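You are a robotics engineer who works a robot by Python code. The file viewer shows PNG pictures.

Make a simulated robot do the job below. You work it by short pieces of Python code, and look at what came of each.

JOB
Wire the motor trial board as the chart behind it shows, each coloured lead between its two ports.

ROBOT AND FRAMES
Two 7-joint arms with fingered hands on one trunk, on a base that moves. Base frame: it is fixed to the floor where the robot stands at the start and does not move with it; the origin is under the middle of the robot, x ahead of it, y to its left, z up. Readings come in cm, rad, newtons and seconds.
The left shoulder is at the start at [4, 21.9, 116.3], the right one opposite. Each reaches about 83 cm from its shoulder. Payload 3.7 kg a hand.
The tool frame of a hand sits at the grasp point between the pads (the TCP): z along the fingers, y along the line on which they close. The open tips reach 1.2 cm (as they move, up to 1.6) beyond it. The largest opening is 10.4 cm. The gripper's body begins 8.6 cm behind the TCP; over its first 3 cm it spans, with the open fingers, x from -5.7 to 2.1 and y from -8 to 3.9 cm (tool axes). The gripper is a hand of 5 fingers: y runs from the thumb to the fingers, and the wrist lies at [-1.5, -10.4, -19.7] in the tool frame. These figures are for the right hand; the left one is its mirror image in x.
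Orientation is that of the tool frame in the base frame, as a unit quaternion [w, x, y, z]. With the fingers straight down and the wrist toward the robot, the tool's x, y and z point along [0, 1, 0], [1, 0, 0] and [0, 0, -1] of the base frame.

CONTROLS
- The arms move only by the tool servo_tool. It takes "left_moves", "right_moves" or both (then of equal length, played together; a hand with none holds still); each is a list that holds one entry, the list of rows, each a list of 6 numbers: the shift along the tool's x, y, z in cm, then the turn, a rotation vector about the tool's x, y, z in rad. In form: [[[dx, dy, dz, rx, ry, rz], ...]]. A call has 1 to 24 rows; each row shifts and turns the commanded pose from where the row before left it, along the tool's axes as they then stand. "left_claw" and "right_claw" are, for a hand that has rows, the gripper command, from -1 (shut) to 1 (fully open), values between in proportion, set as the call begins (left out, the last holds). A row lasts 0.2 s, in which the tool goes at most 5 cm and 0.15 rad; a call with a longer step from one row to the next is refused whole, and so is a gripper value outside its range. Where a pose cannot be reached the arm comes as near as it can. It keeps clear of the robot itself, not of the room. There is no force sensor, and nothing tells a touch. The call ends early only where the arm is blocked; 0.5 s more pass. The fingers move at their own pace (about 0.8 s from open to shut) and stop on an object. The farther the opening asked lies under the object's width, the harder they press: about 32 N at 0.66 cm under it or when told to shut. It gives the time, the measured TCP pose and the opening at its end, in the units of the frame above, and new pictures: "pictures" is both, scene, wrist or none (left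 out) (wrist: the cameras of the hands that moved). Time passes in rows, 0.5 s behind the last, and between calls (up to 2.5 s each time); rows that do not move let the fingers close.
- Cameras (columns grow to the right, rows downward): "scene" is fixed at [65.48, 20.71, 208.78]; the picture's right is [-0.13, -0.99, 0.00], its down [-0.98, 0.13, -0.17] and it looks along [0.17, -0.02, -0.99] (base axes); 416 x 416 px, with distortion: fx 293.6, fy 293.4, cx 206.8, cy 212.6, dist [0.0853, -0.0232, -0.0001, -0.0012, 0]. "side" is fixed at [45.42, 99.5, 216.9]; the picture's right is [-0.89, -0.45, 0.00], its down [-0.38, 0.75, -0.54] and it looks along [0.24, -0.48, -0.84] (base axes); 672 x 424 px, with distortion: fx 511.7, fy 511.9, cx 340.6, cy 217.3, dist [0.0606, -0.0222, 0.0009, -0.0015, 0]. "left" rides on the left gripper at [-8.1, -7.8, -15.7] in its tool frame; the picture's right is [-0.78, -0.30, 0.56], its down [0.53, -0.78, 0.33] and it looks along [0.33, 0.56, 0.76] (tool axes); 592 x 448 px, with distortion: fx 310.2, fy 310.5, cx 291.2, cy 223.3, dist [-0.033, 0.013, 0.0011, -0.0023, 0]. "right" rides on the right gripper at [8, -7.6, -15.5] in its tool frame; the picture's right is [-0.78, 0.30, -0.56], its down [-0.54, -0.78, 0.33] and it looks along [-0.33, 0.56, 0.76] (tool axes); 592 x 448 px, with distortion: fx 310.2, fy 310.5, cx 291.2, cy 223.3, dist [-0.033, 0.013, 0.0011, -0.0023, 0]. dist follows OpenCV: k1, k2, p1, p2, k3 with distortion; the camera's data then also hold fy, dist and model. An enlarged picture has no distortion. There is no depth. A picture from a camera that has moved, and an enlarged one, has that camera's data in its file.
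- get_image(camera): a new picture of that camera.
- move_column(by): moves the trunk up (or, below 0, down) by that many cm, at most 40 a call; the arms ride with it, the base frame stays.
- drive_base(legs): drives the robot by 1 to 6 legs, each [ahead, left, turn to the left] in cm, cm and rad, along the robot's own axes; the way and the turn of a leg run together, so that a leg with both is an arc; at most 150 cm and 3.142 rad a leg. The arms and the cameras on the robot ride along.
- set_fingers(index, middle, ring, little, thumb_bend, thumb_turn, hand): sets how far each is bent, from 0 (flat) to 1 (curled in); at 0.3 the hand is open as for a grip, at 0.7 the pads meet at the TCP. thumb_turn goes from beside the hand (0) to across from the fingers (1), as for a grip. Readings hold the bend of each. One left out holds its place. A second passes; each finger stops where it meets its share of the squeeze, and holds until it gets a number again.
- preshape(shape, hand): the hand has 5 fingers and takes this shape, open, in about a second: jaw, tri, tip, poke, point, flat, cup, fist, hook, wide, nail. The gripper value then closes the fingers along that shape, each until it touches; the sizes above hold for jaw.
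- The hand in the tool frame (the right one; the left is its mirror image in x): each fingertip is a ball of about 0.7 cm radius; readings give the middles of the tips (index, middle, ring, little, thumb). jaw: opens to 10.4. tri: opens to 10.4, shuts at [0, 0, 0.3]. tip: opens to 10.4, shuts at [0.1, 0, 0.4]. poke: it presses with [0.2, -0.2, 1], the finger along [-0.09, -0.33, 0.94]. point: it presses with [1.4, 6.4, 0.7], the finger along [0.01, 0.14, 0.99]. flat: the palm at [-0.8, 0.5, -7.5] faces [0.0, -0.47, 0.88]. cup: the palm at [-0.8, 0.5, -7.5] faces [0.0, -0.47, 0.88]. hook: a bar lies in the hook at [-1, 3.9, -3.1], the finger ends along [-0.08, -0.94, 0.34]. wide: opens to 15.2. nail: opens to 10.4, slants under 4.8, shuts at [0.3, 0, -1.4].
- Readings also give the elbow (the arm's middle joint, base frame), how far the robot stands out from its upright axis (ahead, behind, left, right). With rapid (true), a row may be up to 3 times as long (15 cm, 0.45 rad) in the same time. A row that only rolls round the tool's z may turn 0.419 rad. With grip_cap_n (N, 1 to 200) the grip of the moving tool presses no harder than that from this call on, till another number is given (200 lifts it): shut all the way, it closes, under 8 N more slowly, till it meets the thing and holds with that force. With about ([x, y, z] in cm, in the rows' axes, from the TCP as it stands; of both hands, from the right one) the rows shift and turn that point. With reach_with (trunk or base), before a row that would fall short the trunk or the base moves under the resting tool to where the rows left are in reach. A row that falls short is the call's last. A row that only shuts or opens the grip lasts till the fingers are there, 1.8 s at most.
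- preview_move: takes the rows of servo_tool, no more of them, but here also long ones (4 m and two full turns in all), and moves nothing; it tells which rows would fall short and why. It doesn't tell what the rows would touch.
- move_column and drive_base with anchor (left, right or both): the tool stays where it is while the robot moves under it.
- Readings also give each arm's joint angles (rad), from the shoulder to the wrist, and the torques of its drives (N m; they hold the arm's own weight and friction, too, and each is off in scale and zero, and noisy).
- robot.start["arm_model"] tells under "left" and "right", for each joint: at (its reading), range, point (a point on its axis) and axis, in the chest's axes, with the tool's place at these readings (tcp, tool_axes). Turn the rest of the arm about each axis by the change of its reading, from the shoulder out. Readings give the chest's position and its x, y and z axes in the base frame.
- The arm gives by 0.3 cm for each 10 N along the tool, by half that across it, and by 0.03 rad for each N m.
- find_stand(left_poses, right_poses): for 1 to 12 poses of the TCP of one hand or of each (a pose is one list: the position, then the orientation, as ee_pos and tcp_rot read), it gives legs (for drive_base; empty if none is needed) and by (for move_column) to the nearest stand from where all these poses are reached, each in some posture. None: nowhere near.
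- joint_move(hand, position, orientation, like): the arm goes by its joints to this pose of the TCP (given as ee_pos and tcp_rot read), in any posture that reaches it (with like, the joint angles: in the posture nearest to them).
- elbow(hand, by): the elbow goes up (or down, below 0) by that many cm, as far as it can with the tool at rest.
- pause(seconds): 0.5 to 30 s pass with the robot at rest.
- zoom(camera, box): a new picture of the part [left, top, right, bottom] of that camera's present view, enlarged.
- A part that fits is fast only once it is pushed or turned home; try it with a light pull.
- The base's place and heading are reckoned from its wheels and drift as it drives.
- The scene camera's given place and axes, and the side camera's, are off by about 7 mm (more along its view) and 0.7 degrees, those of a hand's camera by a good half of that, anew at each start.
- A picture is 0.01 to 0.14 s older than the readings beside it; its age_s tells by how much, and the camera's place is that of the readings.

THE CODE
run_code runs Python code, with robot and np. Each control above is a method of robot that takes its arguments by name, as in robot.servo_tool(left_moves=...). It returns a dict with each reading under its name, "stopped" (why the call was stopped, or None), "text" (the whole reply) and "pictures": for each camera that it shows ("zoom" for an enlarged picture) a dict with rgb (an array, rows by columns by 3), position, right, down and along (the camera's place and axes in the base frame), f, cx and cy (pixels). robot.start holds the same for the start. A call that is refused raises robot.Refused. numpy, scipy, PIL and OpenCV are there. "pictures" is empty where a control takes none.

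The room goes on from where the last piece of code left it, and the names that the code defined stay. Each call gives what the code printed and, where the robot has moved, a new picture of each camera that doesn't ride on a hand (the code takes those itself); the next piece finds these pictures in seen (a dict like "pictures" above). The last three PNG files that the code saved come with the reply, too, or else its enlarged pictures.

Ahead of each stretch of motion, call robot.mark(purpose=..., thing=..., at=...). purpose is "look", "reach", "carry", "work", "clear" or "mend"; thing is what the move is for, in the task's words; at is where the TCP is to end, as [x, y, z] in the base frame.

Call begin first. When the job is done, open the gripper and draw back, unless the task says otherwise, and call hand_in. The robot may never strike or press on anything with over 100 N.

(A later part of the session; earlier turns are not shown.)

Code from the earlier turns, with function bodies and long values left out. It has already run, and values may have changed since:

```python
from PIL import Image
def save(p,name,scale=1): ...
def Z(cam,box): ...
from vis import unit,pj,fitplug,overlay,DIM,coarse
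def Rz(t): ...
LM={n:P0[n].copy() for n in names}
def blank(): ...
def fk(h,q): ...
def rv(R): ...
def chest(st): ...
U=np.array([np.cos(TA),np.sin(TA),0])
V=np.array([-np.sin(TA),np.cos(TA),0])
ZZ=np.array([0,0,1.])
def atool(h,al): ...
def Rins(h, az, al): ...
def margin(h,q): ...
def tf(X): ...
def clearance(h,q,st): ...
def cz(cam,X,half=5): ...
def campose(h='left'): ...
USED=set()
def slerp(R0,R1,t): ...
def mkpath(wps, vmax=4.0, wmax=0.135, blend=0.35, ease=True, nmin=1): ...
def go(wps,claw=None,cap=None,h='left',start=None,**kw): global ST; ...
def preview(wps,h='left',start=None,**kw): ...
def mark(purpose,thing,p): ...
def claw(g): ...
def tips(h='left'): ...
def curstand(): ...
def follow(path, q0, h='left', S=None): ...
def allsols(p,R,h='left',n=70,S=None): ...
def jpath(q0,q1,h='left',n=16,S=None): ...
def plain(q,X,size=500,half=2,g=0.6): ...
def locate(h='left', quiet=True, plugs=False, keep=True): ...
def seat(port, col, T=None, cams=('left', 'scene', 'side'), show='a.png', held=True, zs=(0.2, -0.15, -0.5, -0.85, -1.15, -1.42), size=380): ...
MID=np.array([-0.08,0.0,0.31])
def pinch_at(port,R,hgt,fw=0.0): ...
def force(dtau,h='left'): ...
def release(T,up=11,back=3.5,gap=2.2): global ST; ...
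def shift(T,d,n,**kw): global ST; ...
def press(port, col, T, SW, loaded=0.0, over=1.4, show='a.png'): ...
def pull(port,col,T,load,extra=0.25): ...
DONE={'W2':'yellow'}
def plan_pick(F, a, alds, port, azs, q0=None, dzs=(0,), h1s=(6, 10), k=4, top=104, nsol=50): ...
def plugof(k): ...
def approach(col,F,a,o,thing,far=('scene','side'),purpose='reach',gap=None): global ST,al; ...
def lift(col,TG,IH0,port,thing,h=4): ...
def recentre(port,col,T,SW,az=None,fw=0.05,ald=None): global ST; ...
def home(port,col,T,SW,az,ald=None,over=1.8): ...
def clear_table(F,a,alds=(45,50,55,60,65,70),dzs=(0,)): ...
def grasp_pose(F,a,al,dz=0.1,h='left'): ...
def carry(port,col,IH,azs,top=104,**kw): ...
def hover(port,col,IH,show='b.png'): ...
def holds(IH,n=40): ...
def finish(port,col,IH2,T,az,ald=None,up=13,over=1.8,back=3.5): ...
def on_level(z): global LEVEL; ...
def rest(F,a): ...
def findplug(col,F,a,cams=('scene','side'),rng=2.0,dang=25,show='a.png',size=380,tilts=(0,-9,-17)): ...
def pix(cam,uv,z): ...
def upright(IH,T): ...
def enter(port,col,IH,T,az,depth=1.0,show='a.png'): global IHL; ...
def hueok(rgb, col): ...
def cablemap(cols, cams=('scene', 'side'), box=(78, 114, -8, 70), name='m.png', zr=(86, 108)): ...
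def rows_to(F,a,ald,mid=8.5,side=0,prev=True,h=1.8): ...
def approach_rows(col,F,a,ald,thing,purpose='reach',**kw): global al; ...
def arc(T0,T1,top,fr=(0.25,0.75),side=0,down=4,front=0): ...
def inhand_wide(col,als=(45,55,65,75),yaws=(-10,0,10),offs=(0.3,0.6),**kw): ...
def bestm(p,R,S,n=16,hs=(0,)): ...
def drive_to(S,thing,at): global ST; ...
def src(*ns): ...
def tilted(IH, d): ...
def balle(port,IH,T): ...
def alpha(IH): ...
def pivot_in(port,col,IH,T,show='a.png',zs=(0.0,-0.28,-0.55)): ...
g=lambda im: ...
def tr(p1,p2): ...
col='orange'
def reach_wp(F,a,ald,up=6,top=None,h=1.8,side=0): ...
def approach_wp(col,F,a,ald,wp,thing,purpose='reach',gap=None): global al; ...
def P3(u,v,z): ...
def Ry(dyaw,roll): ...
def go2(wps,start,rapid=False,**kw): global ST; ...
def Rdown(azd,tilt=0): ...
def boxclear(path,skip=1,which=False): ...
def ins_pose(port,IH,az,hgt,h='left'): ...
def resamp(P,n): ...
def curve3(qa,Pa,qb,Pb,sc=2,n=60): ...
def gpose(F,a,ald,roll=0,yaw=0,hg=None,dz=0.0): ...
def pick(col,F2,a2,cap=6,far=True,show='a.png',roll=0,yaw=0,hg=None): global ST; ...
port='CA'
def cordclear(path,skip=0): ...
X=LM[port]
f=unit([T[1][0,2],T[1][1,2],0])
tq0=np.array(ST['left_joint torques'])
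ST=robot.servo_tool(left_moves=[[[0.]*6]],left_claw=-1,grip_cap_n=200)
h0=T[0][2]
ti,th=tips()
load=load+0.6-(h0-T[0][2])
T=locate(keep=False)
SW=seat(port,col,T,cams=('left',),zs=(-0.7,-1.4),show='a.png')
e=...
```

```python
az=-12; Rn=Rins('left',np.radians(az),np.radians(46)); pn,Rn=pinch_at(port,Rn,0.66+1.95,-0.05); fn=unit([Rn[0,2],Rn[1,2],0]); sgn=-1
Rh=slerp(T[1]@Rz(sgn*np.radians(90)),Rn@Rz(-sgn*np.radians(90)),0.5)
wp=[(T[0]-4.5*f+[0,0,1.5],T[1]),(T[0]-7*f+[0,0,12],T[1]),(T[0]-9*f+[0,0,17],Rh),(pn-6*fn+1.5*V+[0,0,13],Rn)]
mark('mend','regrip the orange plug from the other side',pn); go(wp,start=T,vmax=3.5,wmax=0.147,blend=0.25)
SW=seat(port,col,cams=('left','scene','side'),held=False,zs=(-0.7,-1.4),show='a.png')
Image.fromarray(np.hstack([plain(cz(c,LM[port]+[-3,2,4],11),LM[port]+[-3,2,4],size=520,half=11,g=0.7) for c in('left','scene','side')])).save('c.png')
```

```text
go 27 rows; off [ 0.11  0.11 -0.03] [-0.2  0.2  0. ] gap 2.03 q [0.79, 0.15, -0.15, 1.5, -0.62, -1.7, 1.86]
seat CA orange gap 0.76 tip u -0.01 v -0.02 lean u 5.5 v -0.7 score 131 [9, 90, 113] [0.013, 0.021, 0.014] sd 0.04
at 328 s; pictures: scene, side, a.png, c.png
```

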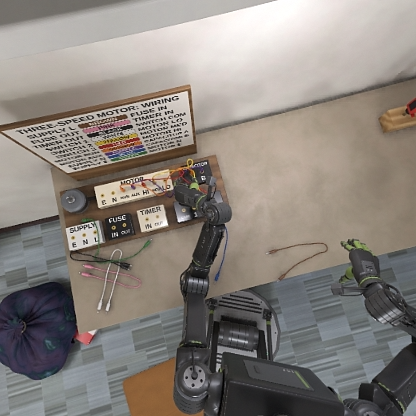

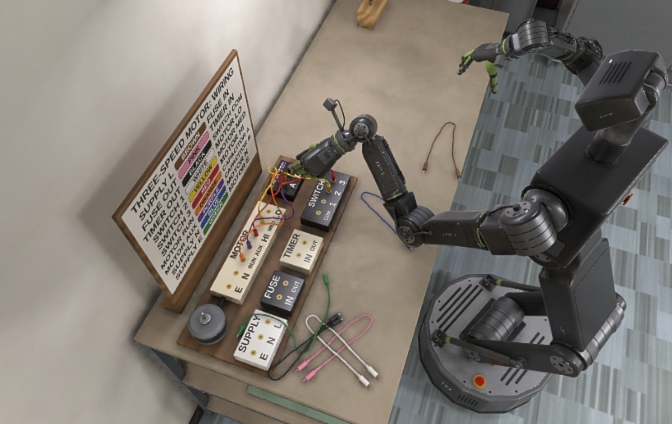

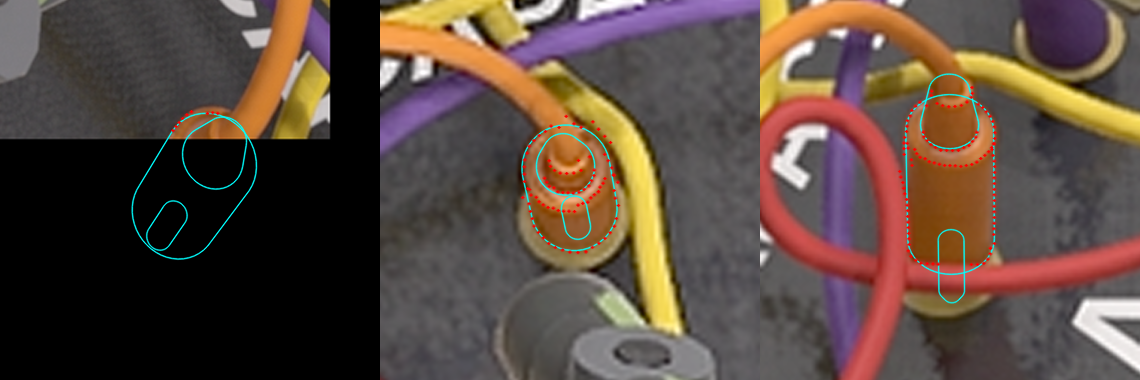

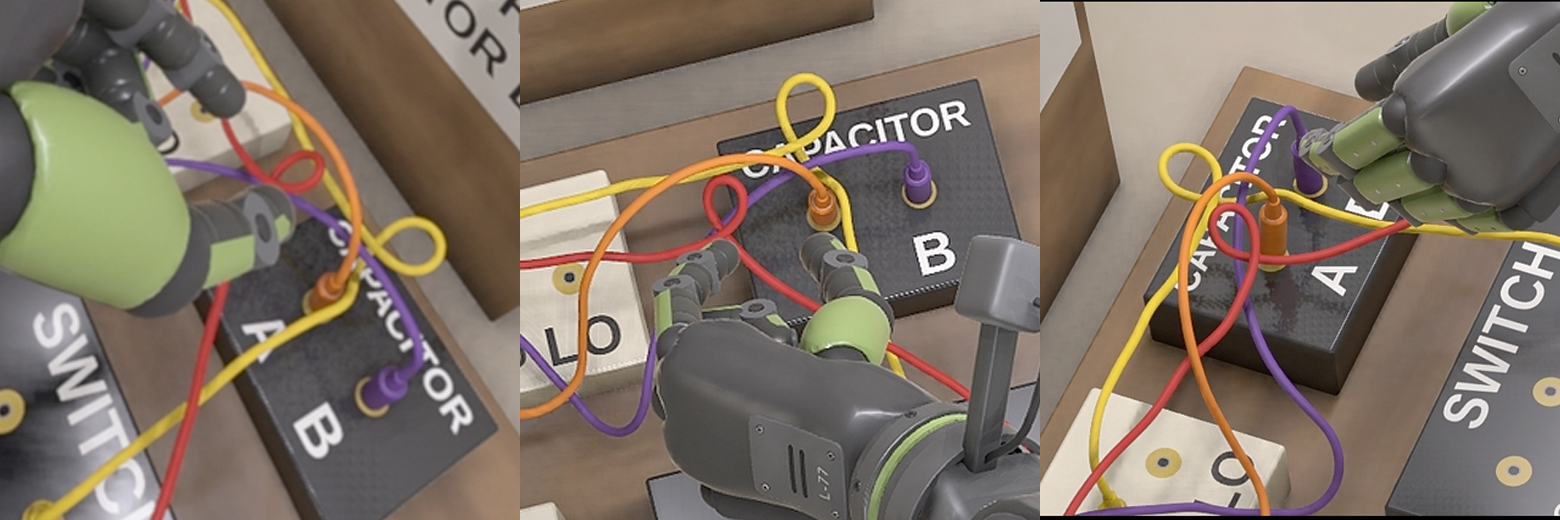

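```python
T=campose(); pn,Rn=pinch_at(port,Rn,0.68+1.8,-0.2); D=pn-4.0*U-0.5*V
wp=[(D+[0,0,7.5],Rn),(D+[0,0,0.8],Rn),(pn-1.6*U,Rn),(pn,Rn)]
print(boxclear(mkpath([T]+wp),1,True))
mark('mend','regrip the orange plug from the other side',pn); go(wp,start=T,vmax=2.0,blend=0.25,claw=claw(2.5),cap=7)
T=locate(keep=False); SW=seat(port,col,T,zs=(-0.7,),show='a.png'); e=T[0]+T[1]@MID-(SW[0]-1.8*SW[1]); print(e@fn,e@np.cross(ZZ,fn),e[2],tips())
Image.fromarray(np.hstack([plain(cz(c,LM[port]+[0,0,2],5),LM[port]+[0,0,2],size=500,half=5,g=0.6) for c in('left','scene','side')])).save('c.png')
```

```text
(1.42, 5, (11, 13))
go 10 rows; off [-0.17  0.09 -0.08] [0.  0.2 0.1] gap 2.18 q [0.83, 0.16, -0.3, 0.96, -0.57, -1.35, 2.25]
seat CA orange gap 0.67 tip u 0.02 v 0.01 lean u 3.6 v 0.3 score 219 [108, 91, 90] [0.012, 0.012, 0.016] sd 0.02
-0.16926402761330192 -0.0578762661058904 -0.06941130312867472 (array([0.03, 1.86, 0.34]), array([-0.06, -2.06,  0.33]))
at 331 s; pictures: scene, side, a.png, c.png
```

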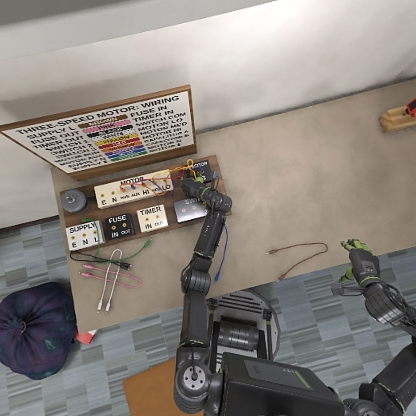

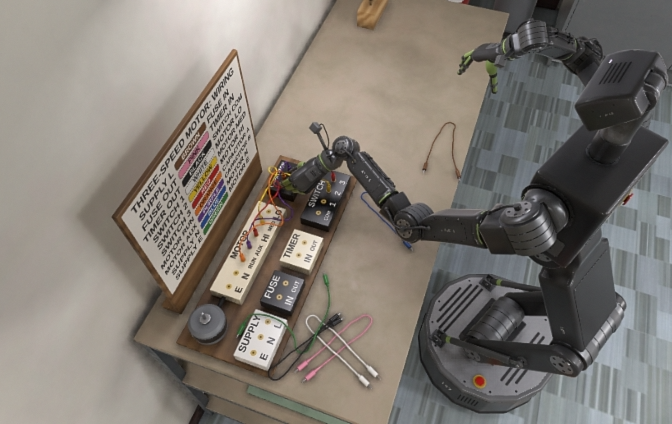

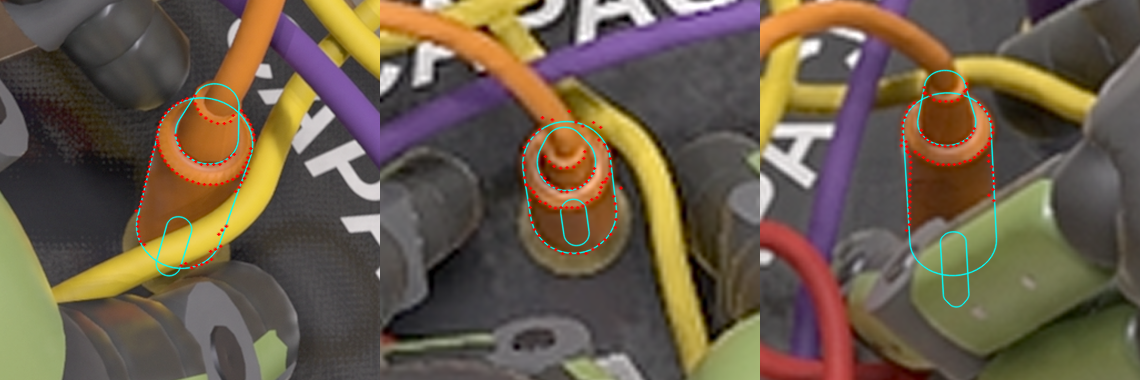

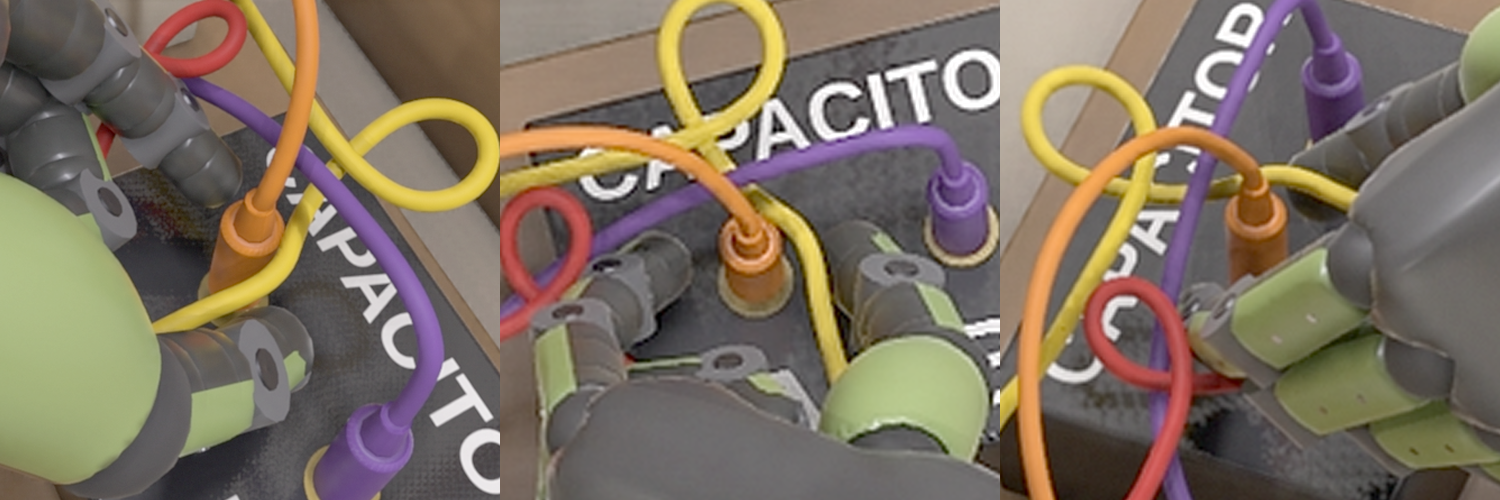

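```python
shift(T,0.08*fn-0.3*ZZ,1); T=locate(keep=False)
T,SW,load=press(port,col,T,SW,0,1.8,show='a.png'); print(tips())
e=T[0]+T[1]@MID-(SW[0]-1.8*SW[1])
if SW[0][2]-X[2]<0.15:
    T,ok=pull(port,col,T,load); print(ok)
```

```text
seat CA orange gap 0.00 tip u -0.02 v 0.02 lean u -1.1 v -1.8 score 138 [71, 70, 55] [0.01, 0.021, 0.015] sd 0.03
force [ 1.8 -0.7 13.7] load 1.19 pinch rel plug: fw -0.01 side -0.29 up -0.58
(array([-0.07,  1.1 ,  0.39]), array([-0.09, -0.8 ,  0.32]))
seat CA orange gap -0.00 tip u -0.00 v 0.01 lean u -0.6 v -1.7 score 134 [69, 65, 59] [0.009, 0.02, 0.015] sd 0.03
True
at 335 s; pictures: scene, side, a.png
```

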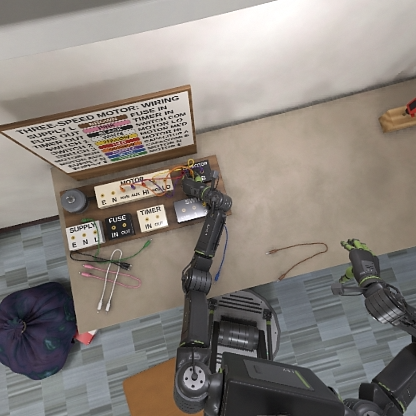

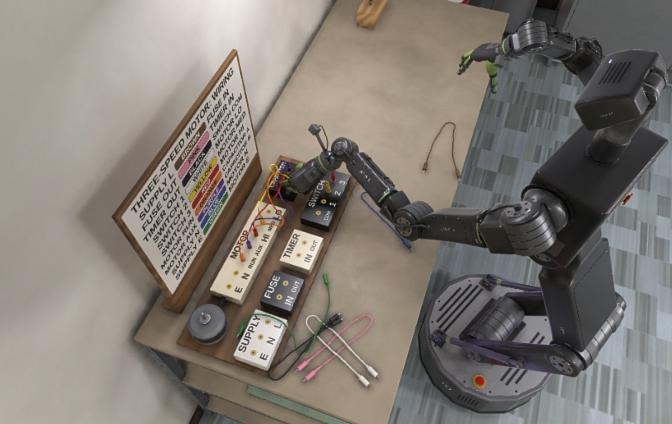

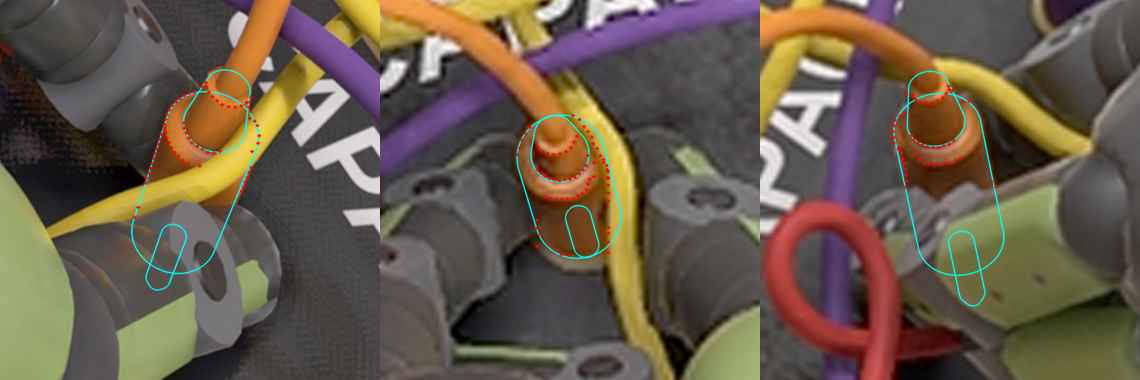

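```python
release(T,up=14,back=6,gap=2.2)
for k in DONE: 
    if k in ('CA','CB','W2','W3','MH','MM'): seat(k,DONE[k],cams=('scene','side'),held=False,zs=(-1.0,-1.4),show=None)
USED.update({('white',0),('white',1),('blue',0),('blue',1)})
PW=[findplug('white',*plugof(('white',i)),rng=1.0,dang=10,show='ab'[i]+'.png') for i in (0,1)]
save(Z('scene',[55,150,255,330]),'c.png',2.3)
```

```text
seat W2 yellow gap -0.08 tip u -0.01 v 0.00 lean u -1.7 v 1.0 score 96 [118] [0.012] sd 0.2
seat MM yellow gap -0.03 tip u 0.01 v 0.01 lean u -0.3 v 0.7 score 85 [66, 83] [0.029, 0.017] sd 0.06
seat CB purple gap -0.02 tip u 0.01 v -0.00 lean u -0.1 v -0.4 score 176 [86, 116] [0.011, 0.011] sd 0.05
seat W3 red gap -0.02 tip u 0.01 v -0.00 lean u -1.0 v -0.1 score 101 [115] [0.01] sd 0.2
seat MH red gap -0.05 tip u 0.05 v -0.03 lean u 0.9 v -0.1 score 114 [86, 102] [0.024, 0.018] sd 0.05
seat CA orange gap 0.03 tip u 0.01 v -0.00 lean u 0.5 v -1.2 score 125 [72, 114] [0.019, 0.017] sd 0.05
plug white u,v [62.  58.3] rest -0.01 az 155 tilt -0.0 [0.91, 0.94] [82, 115] [0.006, 0.012]
plug white u,v [60.6 55.5] rest -0.02 az 154 tilt -0.0 [0.91, 0.94] [82, 115] [0.005, 0.014]
at 337 s; pictures: scene, side, a.png, b.png, c.png
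```

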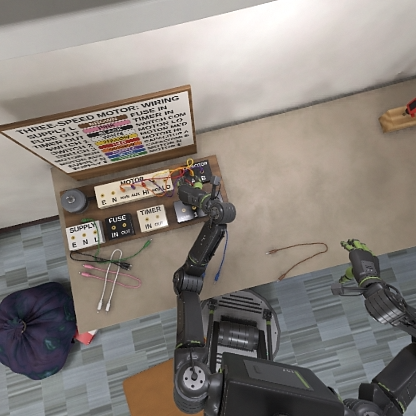

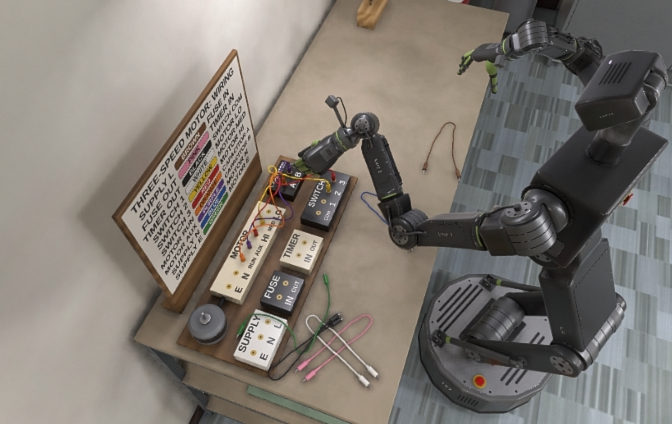

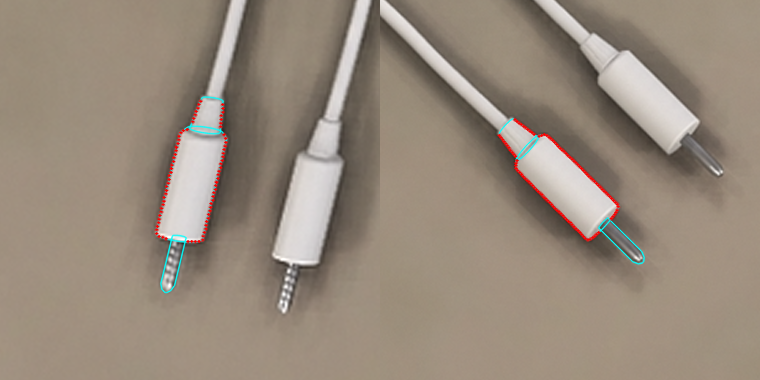

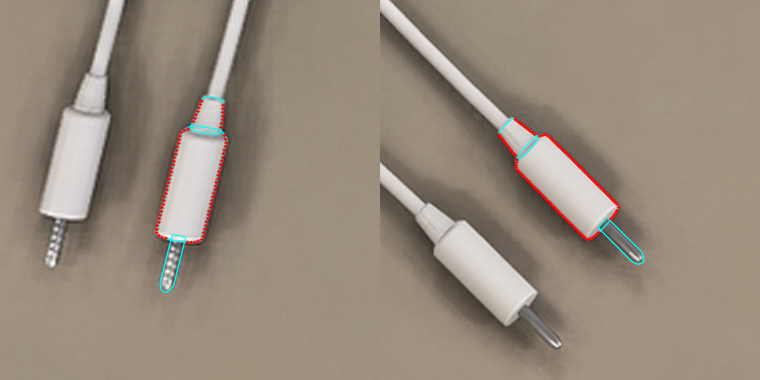

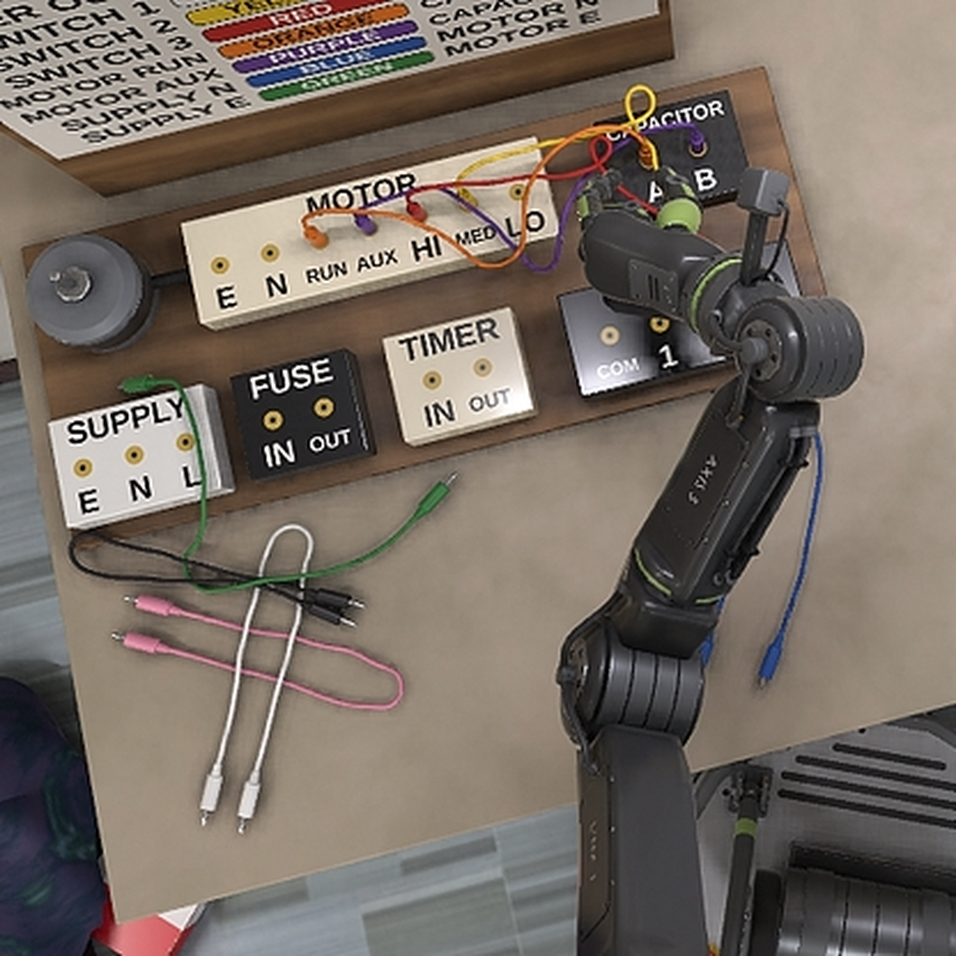

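```python
col='white'; port='W1'; F,a=PW[1]
clear_table(F,a,alds=(41,45),dzs=(0,-10))
O=plan_pick(F,a,(41,45),'W1',(-30,-10,10),dzs=(0,),h1s=(6,10),k=5,top=104,nsol=60)
wp,ok,qe=reach_wp(F,a,42,up=0,top=112)
blank()
```

```text
41 [1.] cam [75.4 38.8] 91.6 [np.float64(0.38), np.float64(0.45)]
45 [1.] cam [75. 39.] 92.9 [np.float64(0.4), np.float64(0.42)]
11.1 al 45 dz 0 h1 6 [0.5, -0.0, 1.2, 2.0, -1.3, -1.4, -0.3] L=63 rot=98 dev=10.5 sink=0 hc=6 ac=5.3 mg=0.31 over=0 top=107 soft=8.2 
     -> az -10 [0.4, -0.2, 0.1, 1.6, -1.0, -1.3, 1.9] e=0 mg=0.18 ac=-0.4 n=19
11.2 al 41 dz 0 h1 6 [0.3, 0.1, 0.9, 1.9, -1.2, -1.7, -0.1] L=61 rot=100 dev=8.2 sink=0.1 hc=4.8 ac=2.7 mg=0.34 over=0 top=106 soft=5.8 
     -> az 10 [0.6, -0.3, 0.2, 1.3, -1.2, -1.6, 2.2] e=0 mg=0.12 ac=0.2 n=20
11.5 al 41 dz 0 h1 10 [0.6, -0.0, 1.1, 2.0, -1.4, -1.4, -0.4] L=63 rot=104 dev=11.3 sink=0 hc=10 ac=5.9 mg=0.3 over=0 top=109 soft=9.3 
     -> az 10 [0.6, -0.3, 0.2, 1.3, -1.2, -1.6, 2.2] e=0 mg=0.12 ac=0.2 n=20
11.8 al 45 dz 0 h1 10 [0.2, 0.2, 0.9, 2.0, -1.0, -1.9, -0.2] L=60 rot=95 dev=7.8 sink=0.7 hc=6.5 ac=2.9 mg=0.14 over=0 top=106 soft=6.3 
     -> az -10 [0.4, -0.2, 0.1, 1.6, -1.0, -1.3, 1.9] e=0 mg=0.18 ac=-0.4 n=19
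28.1 al 41 dz 0 h1 6 [1.0, 1.7, -1.6, 1.9, 0.9, -1.9, 1.6] L=61 rot=112 dev=8.3 sink=0.5 hc=3.2 ac=12.9 mg=0.08 over=0 top=107 soft=5.5 
     -> az -30 [-1.1, 2.5, 0.5, 1.7, 1.0, -1.0, 3.0] e=0.265 mg=0.03 ac=11.6 n=19
42 19 0.0 [ 0.4  -0.07  1.14  1.81 -1.28 -1.36 -0.05] mg 0.33 soft 11.0 hard 0.8 every row is in reach
at 337 s; pictures: scene, side, z.png
```

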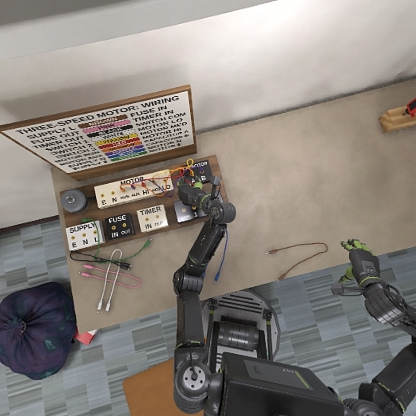

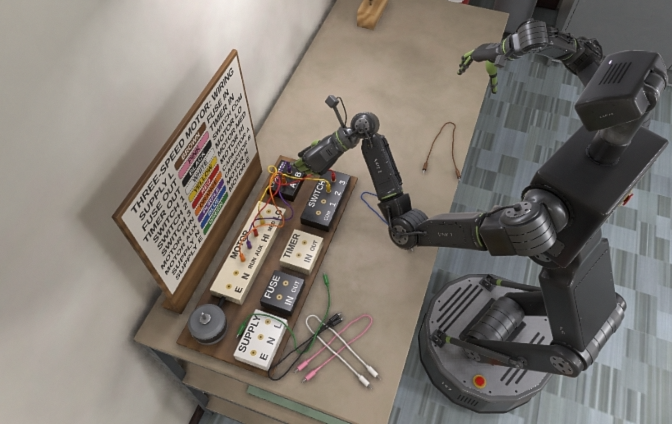

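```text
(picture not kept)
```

```python
T=campose(); path=mkpath([T]+wp); qs,e=follow(path,ST['left_joint angles']); S0=curstand()
print(ST['left_elbow'],[np.round(clearance('left',q_,S0),1) for q_ in qs[::3]])
print(preview(wp,start=T)['text'][:600])
```

```text
[60.02, 28.24, 102.93] [np.float64(8.8), np.float64(6.3), np.float64(5.5), np.float64(6.2), np.float64(5.6), np.float64(4.4), np.float64(2.9)]
every row is in reach
left fingertips at the last pose, as now bent (base frame): [[55.4, 62.9, 88.0], [57.7, 59.8, 92.1], [57.1, 59.6, 93.8], [56.9, 59.5, 95.1], [54.3, 59.4, 88.1]]
at 337 s; pictures: scene, side
```

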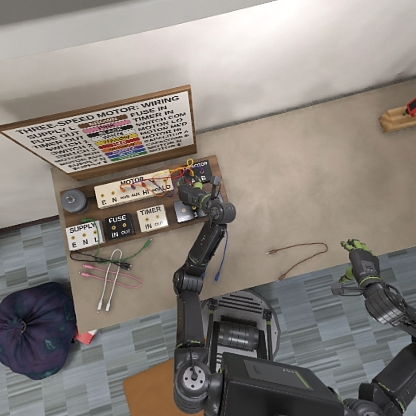

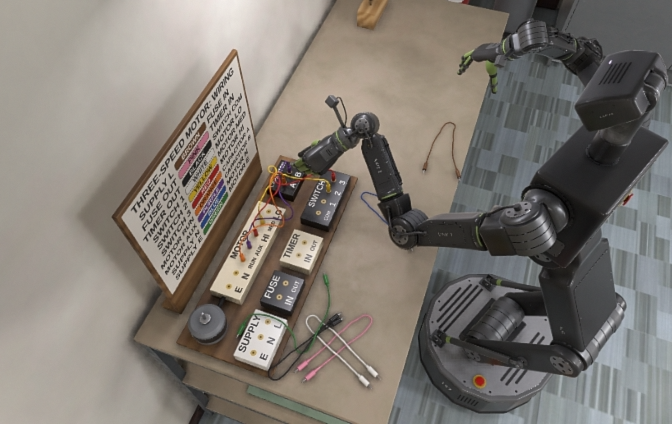

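```python
o=fk('left',np.array(ST['left_joint angles'])); print(len(o),[np.shape(x) for x in o]); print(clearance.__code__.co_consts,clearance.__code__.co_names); c_=chest(S0); print([np.shape(x) for x in c_]); print(ST['chest position'],ST['chest axes'])
print(np.round(o[2],1) if len(o)>2 else '')
```

```text
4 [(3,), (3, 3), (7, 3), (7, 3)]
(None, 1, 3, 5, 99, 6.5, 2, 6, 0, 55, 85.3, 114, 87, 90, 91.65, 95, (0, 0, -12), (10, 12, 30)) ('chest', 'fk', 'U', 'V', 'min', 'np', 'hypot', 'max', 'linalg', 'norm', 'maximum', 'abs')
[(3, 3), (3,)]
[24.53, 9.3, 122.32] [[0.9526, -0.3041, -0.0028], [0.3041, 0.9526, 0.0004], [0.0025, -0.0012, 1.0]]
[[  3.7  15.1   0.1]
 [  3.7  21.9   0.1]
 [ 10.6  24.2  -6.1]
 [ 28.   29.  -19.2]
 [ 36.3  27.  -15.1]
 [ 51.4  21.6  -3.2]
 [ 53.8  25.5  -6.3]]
at 337 s; pictures: none, as the robot has not moved
```

```python
def elb(q_,S=None):
    Rc,pc=chest(S or curstand()); X=pc+Rc@fk('left',np.array(q_))[2][3]; return np.r_[tf(X),X[2]]
print(elb(ST['left_joint angles']).round(1),tf(np.array(ST['left_elbow'])).round(1),ST['left_elbow'][2])
print([elb(q_).round(0).tolist() for q_ in qs[::3]])
for o in O[:3]: print(elb(o[3]).round(0),elb(o[5][3]).round(0))
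T1=ins_pose('W1',(MID+1.8*atool('left',np.radians(46)),atool('left',np.radians(46))),-10,-1.5)
for q_ in sorted(allsols(*T1,n=60),key=lambda x:x[2])[::3]: print(q_.round(2),elb(q_).round(0),round(margin('left',q_),2))
```

```text
[ 63.4  21.2 103.1] [63.  20.7] 102.93
[[63.0, 22.0, 103.0], [61.0, 17.0, 101.0], [61.0, 13.0, 104.0], [62.0, 14.0, 104.0], [60.0, 16.0, 101.0], [55.0, 18.0, 96.0], [51.0, 19.0, 94.0]]
[54. 18. 95.] [48. 13. 94.]
[49. 25. 92.] [52.  9. 98.]
[56. 18. 97.] [52.  9. 98.]
[ 1.76  0.46 -2.49  1.65 -2.22  1.44  0.41] [ 70.  25. 126.] 0.08
[ 1.24  0.71 -1.68  1.65 -2.7   1.78  0.  ] [ 68.  32. 114.] 0.16
[ 0.79  0.63 -1.04  1.65  0.   -1.87  2.75] [ 64.  32. 105.] 0.14
[ 0.46  0.29 -0.42  1.65  2.6   1.74 -0.87] [56. 26. 96.] 0.26
at 337 s; pictures: none, as the robot has not moved
```

```python
def table_sols(F,a,ald,port,azs,n=80,S=None,mid=None,step=0.25):
    pg,Rg=grasp_pose(F,a,np.radians(ald),dz=0); I=(MID+1.8*atool('left',np.radians(ald+3)),atool('left',np.radians(ald+3))); last=None
    for q_ in sorted(allsols(pg,Rg,n=n,S=S),key=lambda x:(np.sign(x[5]),x[2])):
        if last is not None and np.abs(q_-last).max()<step: continue
        last=q_; s=''
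        for az_ in azs:
            T1=ins_pose(port,I,az_,1.0); wp=(mid or (lambda T0,T1:arc(T0,T1,102)))((pg,Rg),T1)
            path=mkpath([(pg,Rg)]+wp+[ins_pose(port,I,az_,-2)]); qs,e=follow(path,q_,S=S)
            s+=' | az %d n %d e %.2f mg %.2f ac %.1f'%(az_,len(path),e,min(margin('left',x) for x in qs),min(clearance('left',x,S or curstand()) for x in qs))
        print(q_.round(2),elb(q_,S).round(0),'mg %.2f ac %.1f'%(margin('left',q_),clearance('left',q_,S or curstand())),s)
table_sols(F,a,43,'W1',(-35,-10))
```

```text
[ 1.37  1.56 -2.13  1.82  0.93 -1.77  1.72] [ 53.  53. 121.] mg 0.24 ac 10.0  | az -35 n 19 e 0.00 mg 0.03 ac 12.3 | az -10 n 19 e 0.44 mg 0.03 ac 12.2
[ 0.95  1.56 -1.71  1.82  0.93 -1.77  1.72] [ 53.  53. 121.] mg 0.24 ac 10.0  | az -35 n 19 e 0.00 mg 0.08 ac 12.3 | az -10 n 19 e 0.44 mg 0.03 ac 12.2
[ 0.38  1.56 -1.13  1.82  0.93 -1.77  1.71] [ 53.  53. 121.] mg 0.23 ac 10.0  | az -35 n 19 e 0.00 mg 0.03 ac 12.3 | az -10 n 19 e 0.44 mg 0.03 ac 12.2
[ 0.08  1.56 -0.83  1.82  0.92 -1.78  1.71] [ 53.  53. 121.] mg 0.23 ac 10.0  | az -35 n 19 e 0.29 mg 0.03 ac 12.3 | az -10 n 19 e 0.44 mg 0.03 ac 12.2
[-0.29  1.56 -0.45  1.82  0.92 -1.78  1.71] [ 53.  53. 121.] mg 0.22 ac 10.0  | az -35 n 19 e 0.29 mg 0.03 ac 12.3 | az -10 n 19 e 0.44 mg 0.03 ac 12.2
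[-1.07  2.26 -0.3   1.82  1.44 -1.08  1.99] [ 65.  40. 130.] mg 0.08 ac 10.0  | az -35 n 19 e 0.29 mg 0.03 ac 12.3 | az -10 n 19 e 0.44 mg 0.03 ac 12.2
[-0.45  1.55 -0.28  1.82  0.91 -1.79  1.7 ] [ 53.  53. 120.] mg 0.22 ac 10.0  | az -35 n 19 e 0.29 mg 0.03 ac 12.3 | az -10 n 19 e 0.44 mg 0.03 ac 12.2
[-0.88  1.64  0.07  1.82  0.99 -1.71  1.76] [ 54.  52. 122.] mg 0.27 ac 10.0  | az -35 n 19 e 0.29 mg 0.03 ac 12.3 | az -10 n 19 e 0.44 mg 0.03 ac 12.2
[-0.07  0.31  0.67  1.82 -0.76 -1.91  0.28] [42. 35. 92.] mg 0.09 ac 6.6  | az -35 n 19 e 0.00 mg 0.04 ac -0.9 | az -10 n 19 e 0.00 mg 0.05 ac -0.5
[ 0.22  0.03  0.97  1.82 -1.11 -1.56  0.03] [47. 24. 92.] mg 0.43 ac 3.9  | az -35 n 19 e 0.00 mg 0.04 ac -0.9 | az -10 n 19 e 0.00 mg 0.05 ac -0.5
[ 0.56 -0.13  1.31  1.82 -1.38 -1.18 -0.1 ] [53. 16. 96.] mg 0.27 ac 3.2  | az -35 n 19 e 0.00 mg 0.04 ac -0.9 | az -10 n 19 e 0.00 mg 0.04 ac -0.5
[ 1.09 -0.12  1.84  1.82 -1.8  -0.61 -0.09] [ 63.  11. 107.] mg 0.28 ac 5.8  | az -35 n 19 e 0.12 mg 0.03 ac 1.3 | az -10 n 19 e 0.29 mg 0.03 ac 1.4
[ 1.27 -0.06  2.02  1.82 -2.07 -0.42  0.06] [ 66.  12. 112.] mg 0.34 ac 7.2  | az -35 n 19 e 0.12 mg 0.03 ac 1.3 | az -10 n 19 e 0.29 mg 0.03 ac 1.4
[ 1.57  0.16  2.33  1.82  2.78 -0.25  1.25] [ 69.  18. 121.] mg 0.08 ac 10.0  | az -35 n 19 e 0.21 mg 0.03 ac 1.3 | az -10 n 19 e 0.30 mg 0.03 ac 1.5
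[ 1.66  0.25  2.42  1.82  2.31 -0.33  1.64] [ 70.  20. 124.] mg 0.15 ac 10.0  | az -35 n 19 e 0.21 mg 0.03 ac 1.3 | az -10 n 19 e 0.30 mg 0.03 ac 1.5
[ 1.69  1.56 -2.44  1.82 -2.21  1.76 -1.42] [ 53.  53. 121.] mg 0.12 ac 10.0  | az -35 n 19 e 0.00 mg 0.03 ac 12.3 | az -10 n 19 e 0.27 mg 0.03 ac 12.2
[ 1.29  1.56 -2.04  1.82 -2.21  1.77 -1.42] [ 53.  53. 121.] mg 0.24 ac 10.0  | az -35 n 19 e 0.00 mg 0.03 ac 12.3 | az -10 n 19 e 0.27 mg 0.03 ac 12.2
[ 0.56  1.56 -1.31  1.82 -2.21  1.77 -1.43] [ 53.  53. 121.] mg 0.23 ac 10.0  | az -35 n 19 e 0.00 mg 0.03 ac 12.3 | az -10 n 19 e 0.27 mg 0.03 ac 12.2
[-1.07  2.26 -0.3   1.82 -1.7   1.07 -1.15] [ 65.  40. 130.] mg 0.08 ac 10.0  | az -35 n 19 e 0.13 mg 0.03 ac 12.3 | az -10 n 19 e 0.27 mg 0.03 ac 12.2
[-0.88  1.8  -0.07  1.82 -2.02  1.56 -1.3 ] [ 57.  50. 125.] mg 0.27 ac 10.0  | az -35 n 19 e 0.13 mg 0.03 ac 12.3 | az -10 n 19 e 0.27 mg 0.03 ac 12.2
[-0.64  1.4   0.03  1.82 -2.37  1.91 -1.55] [ 50.  54. 117.] mg 0.10 ac 10.0  | az -35 n 19 e 0.13 mg 0.03 ac 12.3 | az -10 n 19 e 0.27 mg 0.03 ac 12.2
[-0.02  0.25  0.72  1.82  2.3   1.85 -2.92] [43. 33. 92.] mg 0.08 ac 6.3  | az -35 n 19 e 0.20 mg 0.03 ac -0.7 | az -10 n 19 e 0.14 mg 0.03 ac -0.5
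[ 1.38  0.    2.13  1.82  0.77  0.32 -2.87] [ 67.  14. 115.] mg 0.14 ac 8.2  | az -35 n 19 e 0.32 mg 0.03 ac 1.2 | az -10 n 19 e 0.29 mg 0.03 ac 1.3
[ 1.52  0.11  2.27  1.82  0.02  0.24 -2.22] [ 69.  16. 119.] mg 0.29 ac 9.5  | az -35 n 19 e 0.32 mg 0.03 ac 1.2 | az -10 n 19 e 0.29 mg 0.03 ac 1.3
[ 1.59  0.17  2.35  1.82 -0.46  0.26 -1.81] [ 69.  18. 122.] mg 0.22 ac 10.0  | az -35 n 19 e 0.32 mg 0.03 ac 1.2 | az -10 n 19 e 0.29 mg 0.03 ac 1.4
[ 1.65  0.24  2.41  1.82 -0.79  0.32 -1.53] [ 70.  20. 124.] mg 0.15 ac 10.0  | az -35 n 19 e 0.12 mg 0.03 ac 1.3 | az -10 n 19 e 0.29 mg 0.03 ac 1.4
[ 1.73  0.32  2.48  1.82 -1.06  0.41 -1.34] [ 70.  23. 125.] mg 0.08 ac 10.0  | az -35 n 19 e 0.12 mg 0.03 ac 1.3 | az -10 n 19 e 0.29 mg 0.03 ac 1.4
at 337 s; pictures: none, as the robot has not moved
```

```python
O=plan_pick(F,a,(43,),'W1',(-40,-50),dzs=(0,),h1s=(6,8),k=6,top=104,nsol=80)
blank()
```

```text
10.0 al 43 dz 0 h1 8 [0.8, 1.7, -1.4, 2.0, 1.0, -1.9, 1.6] L=61 rot=107 dev=8.6 sink=1.1 hc=3.9 ac=13 mg=0.08 over=0 top=106 soft=5.3 
     -> az -50 [0.5, 0.9, -0.7, 1.8, 0.1, -1.2, 2.2] e=0 mg=0.67 ac=12.1 n=19
10.3 al 43 dz 0 h1 6 [1.2, 1.7, -1.8, 1.9, 0.9, -1.9, 1.6] L=62 rot=115 dev=8.2 sink=0 hc=5.4 ac=13.1 mg=0.08 over=0 top=108 soft=6.4 
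     -> az -50 [0.5, 0.9, -0.7, 1.8, 0.1, -1.2, 2.2] e=0 mg=0.67 ac=12.1 n=19
11.2 al 43 dz 0 h1 6 [0.3, 0.1, 1.0, 1.9, -1.2, -1.6, -0.2] L=61 rot=98 dev=8.3 sink=0 hc=5.3 ac=2.9 mg=0.36 over=0 top=106 soft=5.9 
     -> az -50 [0.4, -0.3, 0.5, 1.8, -0.2, -1.1, 0.8] e=0 mg=0.14 ac=-0.2 n=19
11.3 al 43 dz 0 h1 8 [0.4, 0.1, 1.0, 2.0, -1.2, -1.6, -0.2] L=61 rot=99 dev=8.6 sink=0 hc=7.2 ac=3.6 mg=0.38 over=0 top=106 soft=6.8 
     -> az -50 [0.4, -0.3, 0.5, 1.8, -0.2, -1.1, 0.8] e=0 mg=0.14 ac=-0.2 n=19
at 337 s; pictures: z.png
```

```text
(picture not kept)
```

```python
o=O[1]; jp=jpath(np.array(ST['left_joint angles']),o[3]); jp=jp[0] if isinstance(jp,tuple) else jp
print([np.r_[tf(p_),p_[2]].round(0).tolist() for p_,R_ in jp][::2],cordclear(jp))
assert min(cordclear(jp).values())>1.5
F2,a2,inf=approach(col,F,a,o,'white lead, first plug')
```

```text
[[99.0, 12.0, 106.0], [99.0, 13.0, 108.0], [98.0, 16.0, 107.0], [97.0, 21.0, 105.0], [93.0, 28.0, 101.0], [88.0, 37.0, 98.0], [80.0, 45.0, 95.0], [69.0, 52.0, 93.0]] {'yellow': 8.5, 'red': 4.2, 'purple': 4.9}
jgo off [-0.06 -0.06  0.05] q [1.02, 1.68, -1.6, 1.95, 0.95, -1.91, 1.62] gap 2.4 t 341.2
go 2 rows; off [ 0.08 -0.01 -0.05] [-0.2 -0.1 -0.2] gap 2.4 q [0.95, 1.61, -1.66, 1.87, 0.93, -1.81, 1.69]
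lying white 0.69 moved [0.05 0.05 0.02] turn -0.1 tilt 0.5 rest -0.02 score 170 [94, 103] [0.009, 0.02] in tool [-1.19  0.04  1.43]
at 342 s; pictures: scene, side, a.png
```

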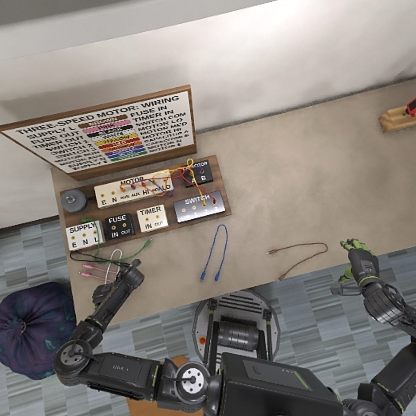

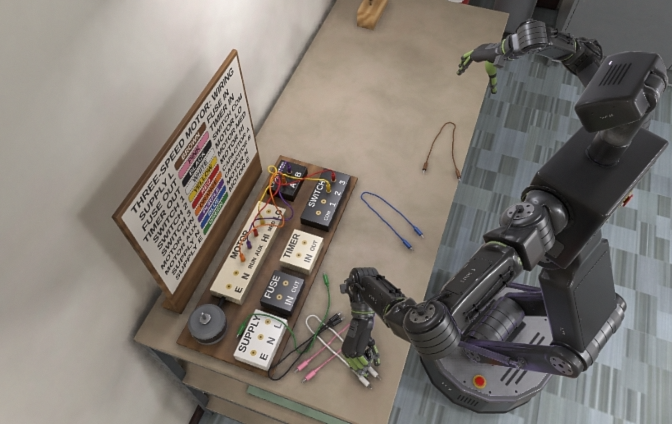

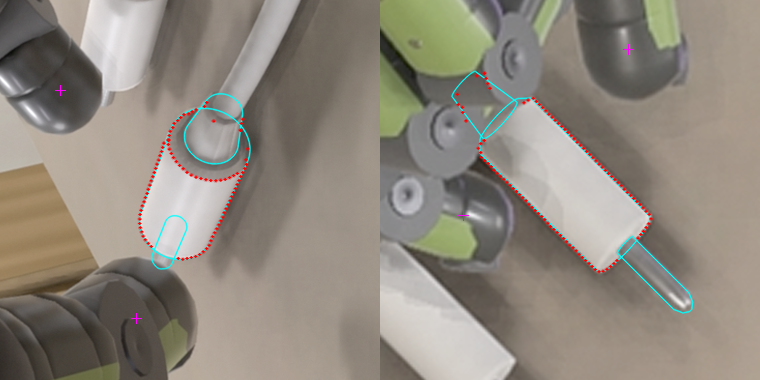

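```python
al=np.radians(42); TG,IH=pick(col,F2,a2,cap=6); T=TG
def show_carry(wp,T,port,IH,az,**kw):
    path=mkpath([T]+wp,**kw); qs,e=follow(path,ST['left_joint angles']); r=preview(wp+[ins_pose(port,IH,az,-2.9)],start=T)['text'].split('\n')[0]
    print(az,len(path),'e %.2f'%e,qs[-1].round(2),'mg %.2f ac %.1f'%(min(margin('left',x) for x in qs),min(clearance('left',x,curstand()) for x in qs)),boxclear(path[3:],1,True),cordclear(path),r[:200]); return r.startswith('every')
def wpw(az,fr=(0.3,0.75)):
    T1=ins_pose(port,IH,az,1.4)
    return [(T[0]+[0,0,2],T[1]),(P3(60,42,94),slerp(T[1],T1[1],fr[0])),(P3(62,20,101),slerp(T[1],T1[1],fr[1])),(P3(70,6,106),T1[1]),(T1[0]-3*U+1.0*V+[0,0,7],T1[1]),(T1[0]+[0,0,2.5],T1[1]),T1]
for az in (-40,-55): show_carry(wpw(az),T,port,IH,az,vmax=4.8,wmax=0.147)
```

```text
go 4 rows; off [-0.18 -0.14  0.28] [ 0.4 -0.  -0.2] gap 2.37 q [0.93, 1.56, -1.67, 1.83, 0.93, -1.79, 1.71]
lying white 0.58 moved [ 0.02 -0.01  0.07] turn 0.2 tilt 0.2 rest 0.06 score 143 [77, 99] [0.009, 0.019] in tool [-0.33  0.11  0.29]
touch [-0.7 -0.9  4.2] tips over axis 0.19 side -0.11 along 0.24 (array([-0.05,  1.7 ,  0.4 ]), array([ 0.04, -1.87,  0.34]))
shut 0.76 [0.65, 0.93, 0.95, 0.96, 0.67, 1.0] (array([-0.17,  1.21,  0.38]), array([ 0.02, -1.19,  0.38])) [0.6 1.  4.6] 344.5
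inhand al 38.2 yaw 4.6 h 1.74 off -0.08 y -0.08 tip [1.82 0.29 2.91] T [ 0.05  0.02 -0.  ] ['left', 'side'] [49, 66] [0.015, 0.029] [0.05 0.05 0.08 0.01 0.01]
-40 19 e 0.24 [ 1.23  1.02 -1.53  1.86  0.48 -1.34  2.6 ] mg 0.03 ac 10.9 (3.57, 15, (11, 11)) {'yellow': 3.7, 'red': 5.4, 'purple': 5.2} left hand would fall short: row 6, 7, 8, 9, 10 (row 6: joint 4 at its end (1 is at the shoulder); short by 2.4 cm and 0.07 rad; another posture of the arm reaches the last pose; with reach_with the ro
-55 19 e 0.27 [ 0.97  1.1  -1.21  1.86  0.49 -1.11  2.25] mg 0.03 ac 11.5 (4.17, 15, (11, 11)) {'yellow': 3.7, 'red': 5.2, 'purple': 4.3} left hand would fall short: row 6, 7, 8, 9, 10, 11 (row 6: joint 4 at its end (1 is at the shoulder); short by 1.7 cm and 0.052 rad; another posture of the arm reaches the last pose; with reach_with t
at 345 s; pictures: scene, side, a.png
```

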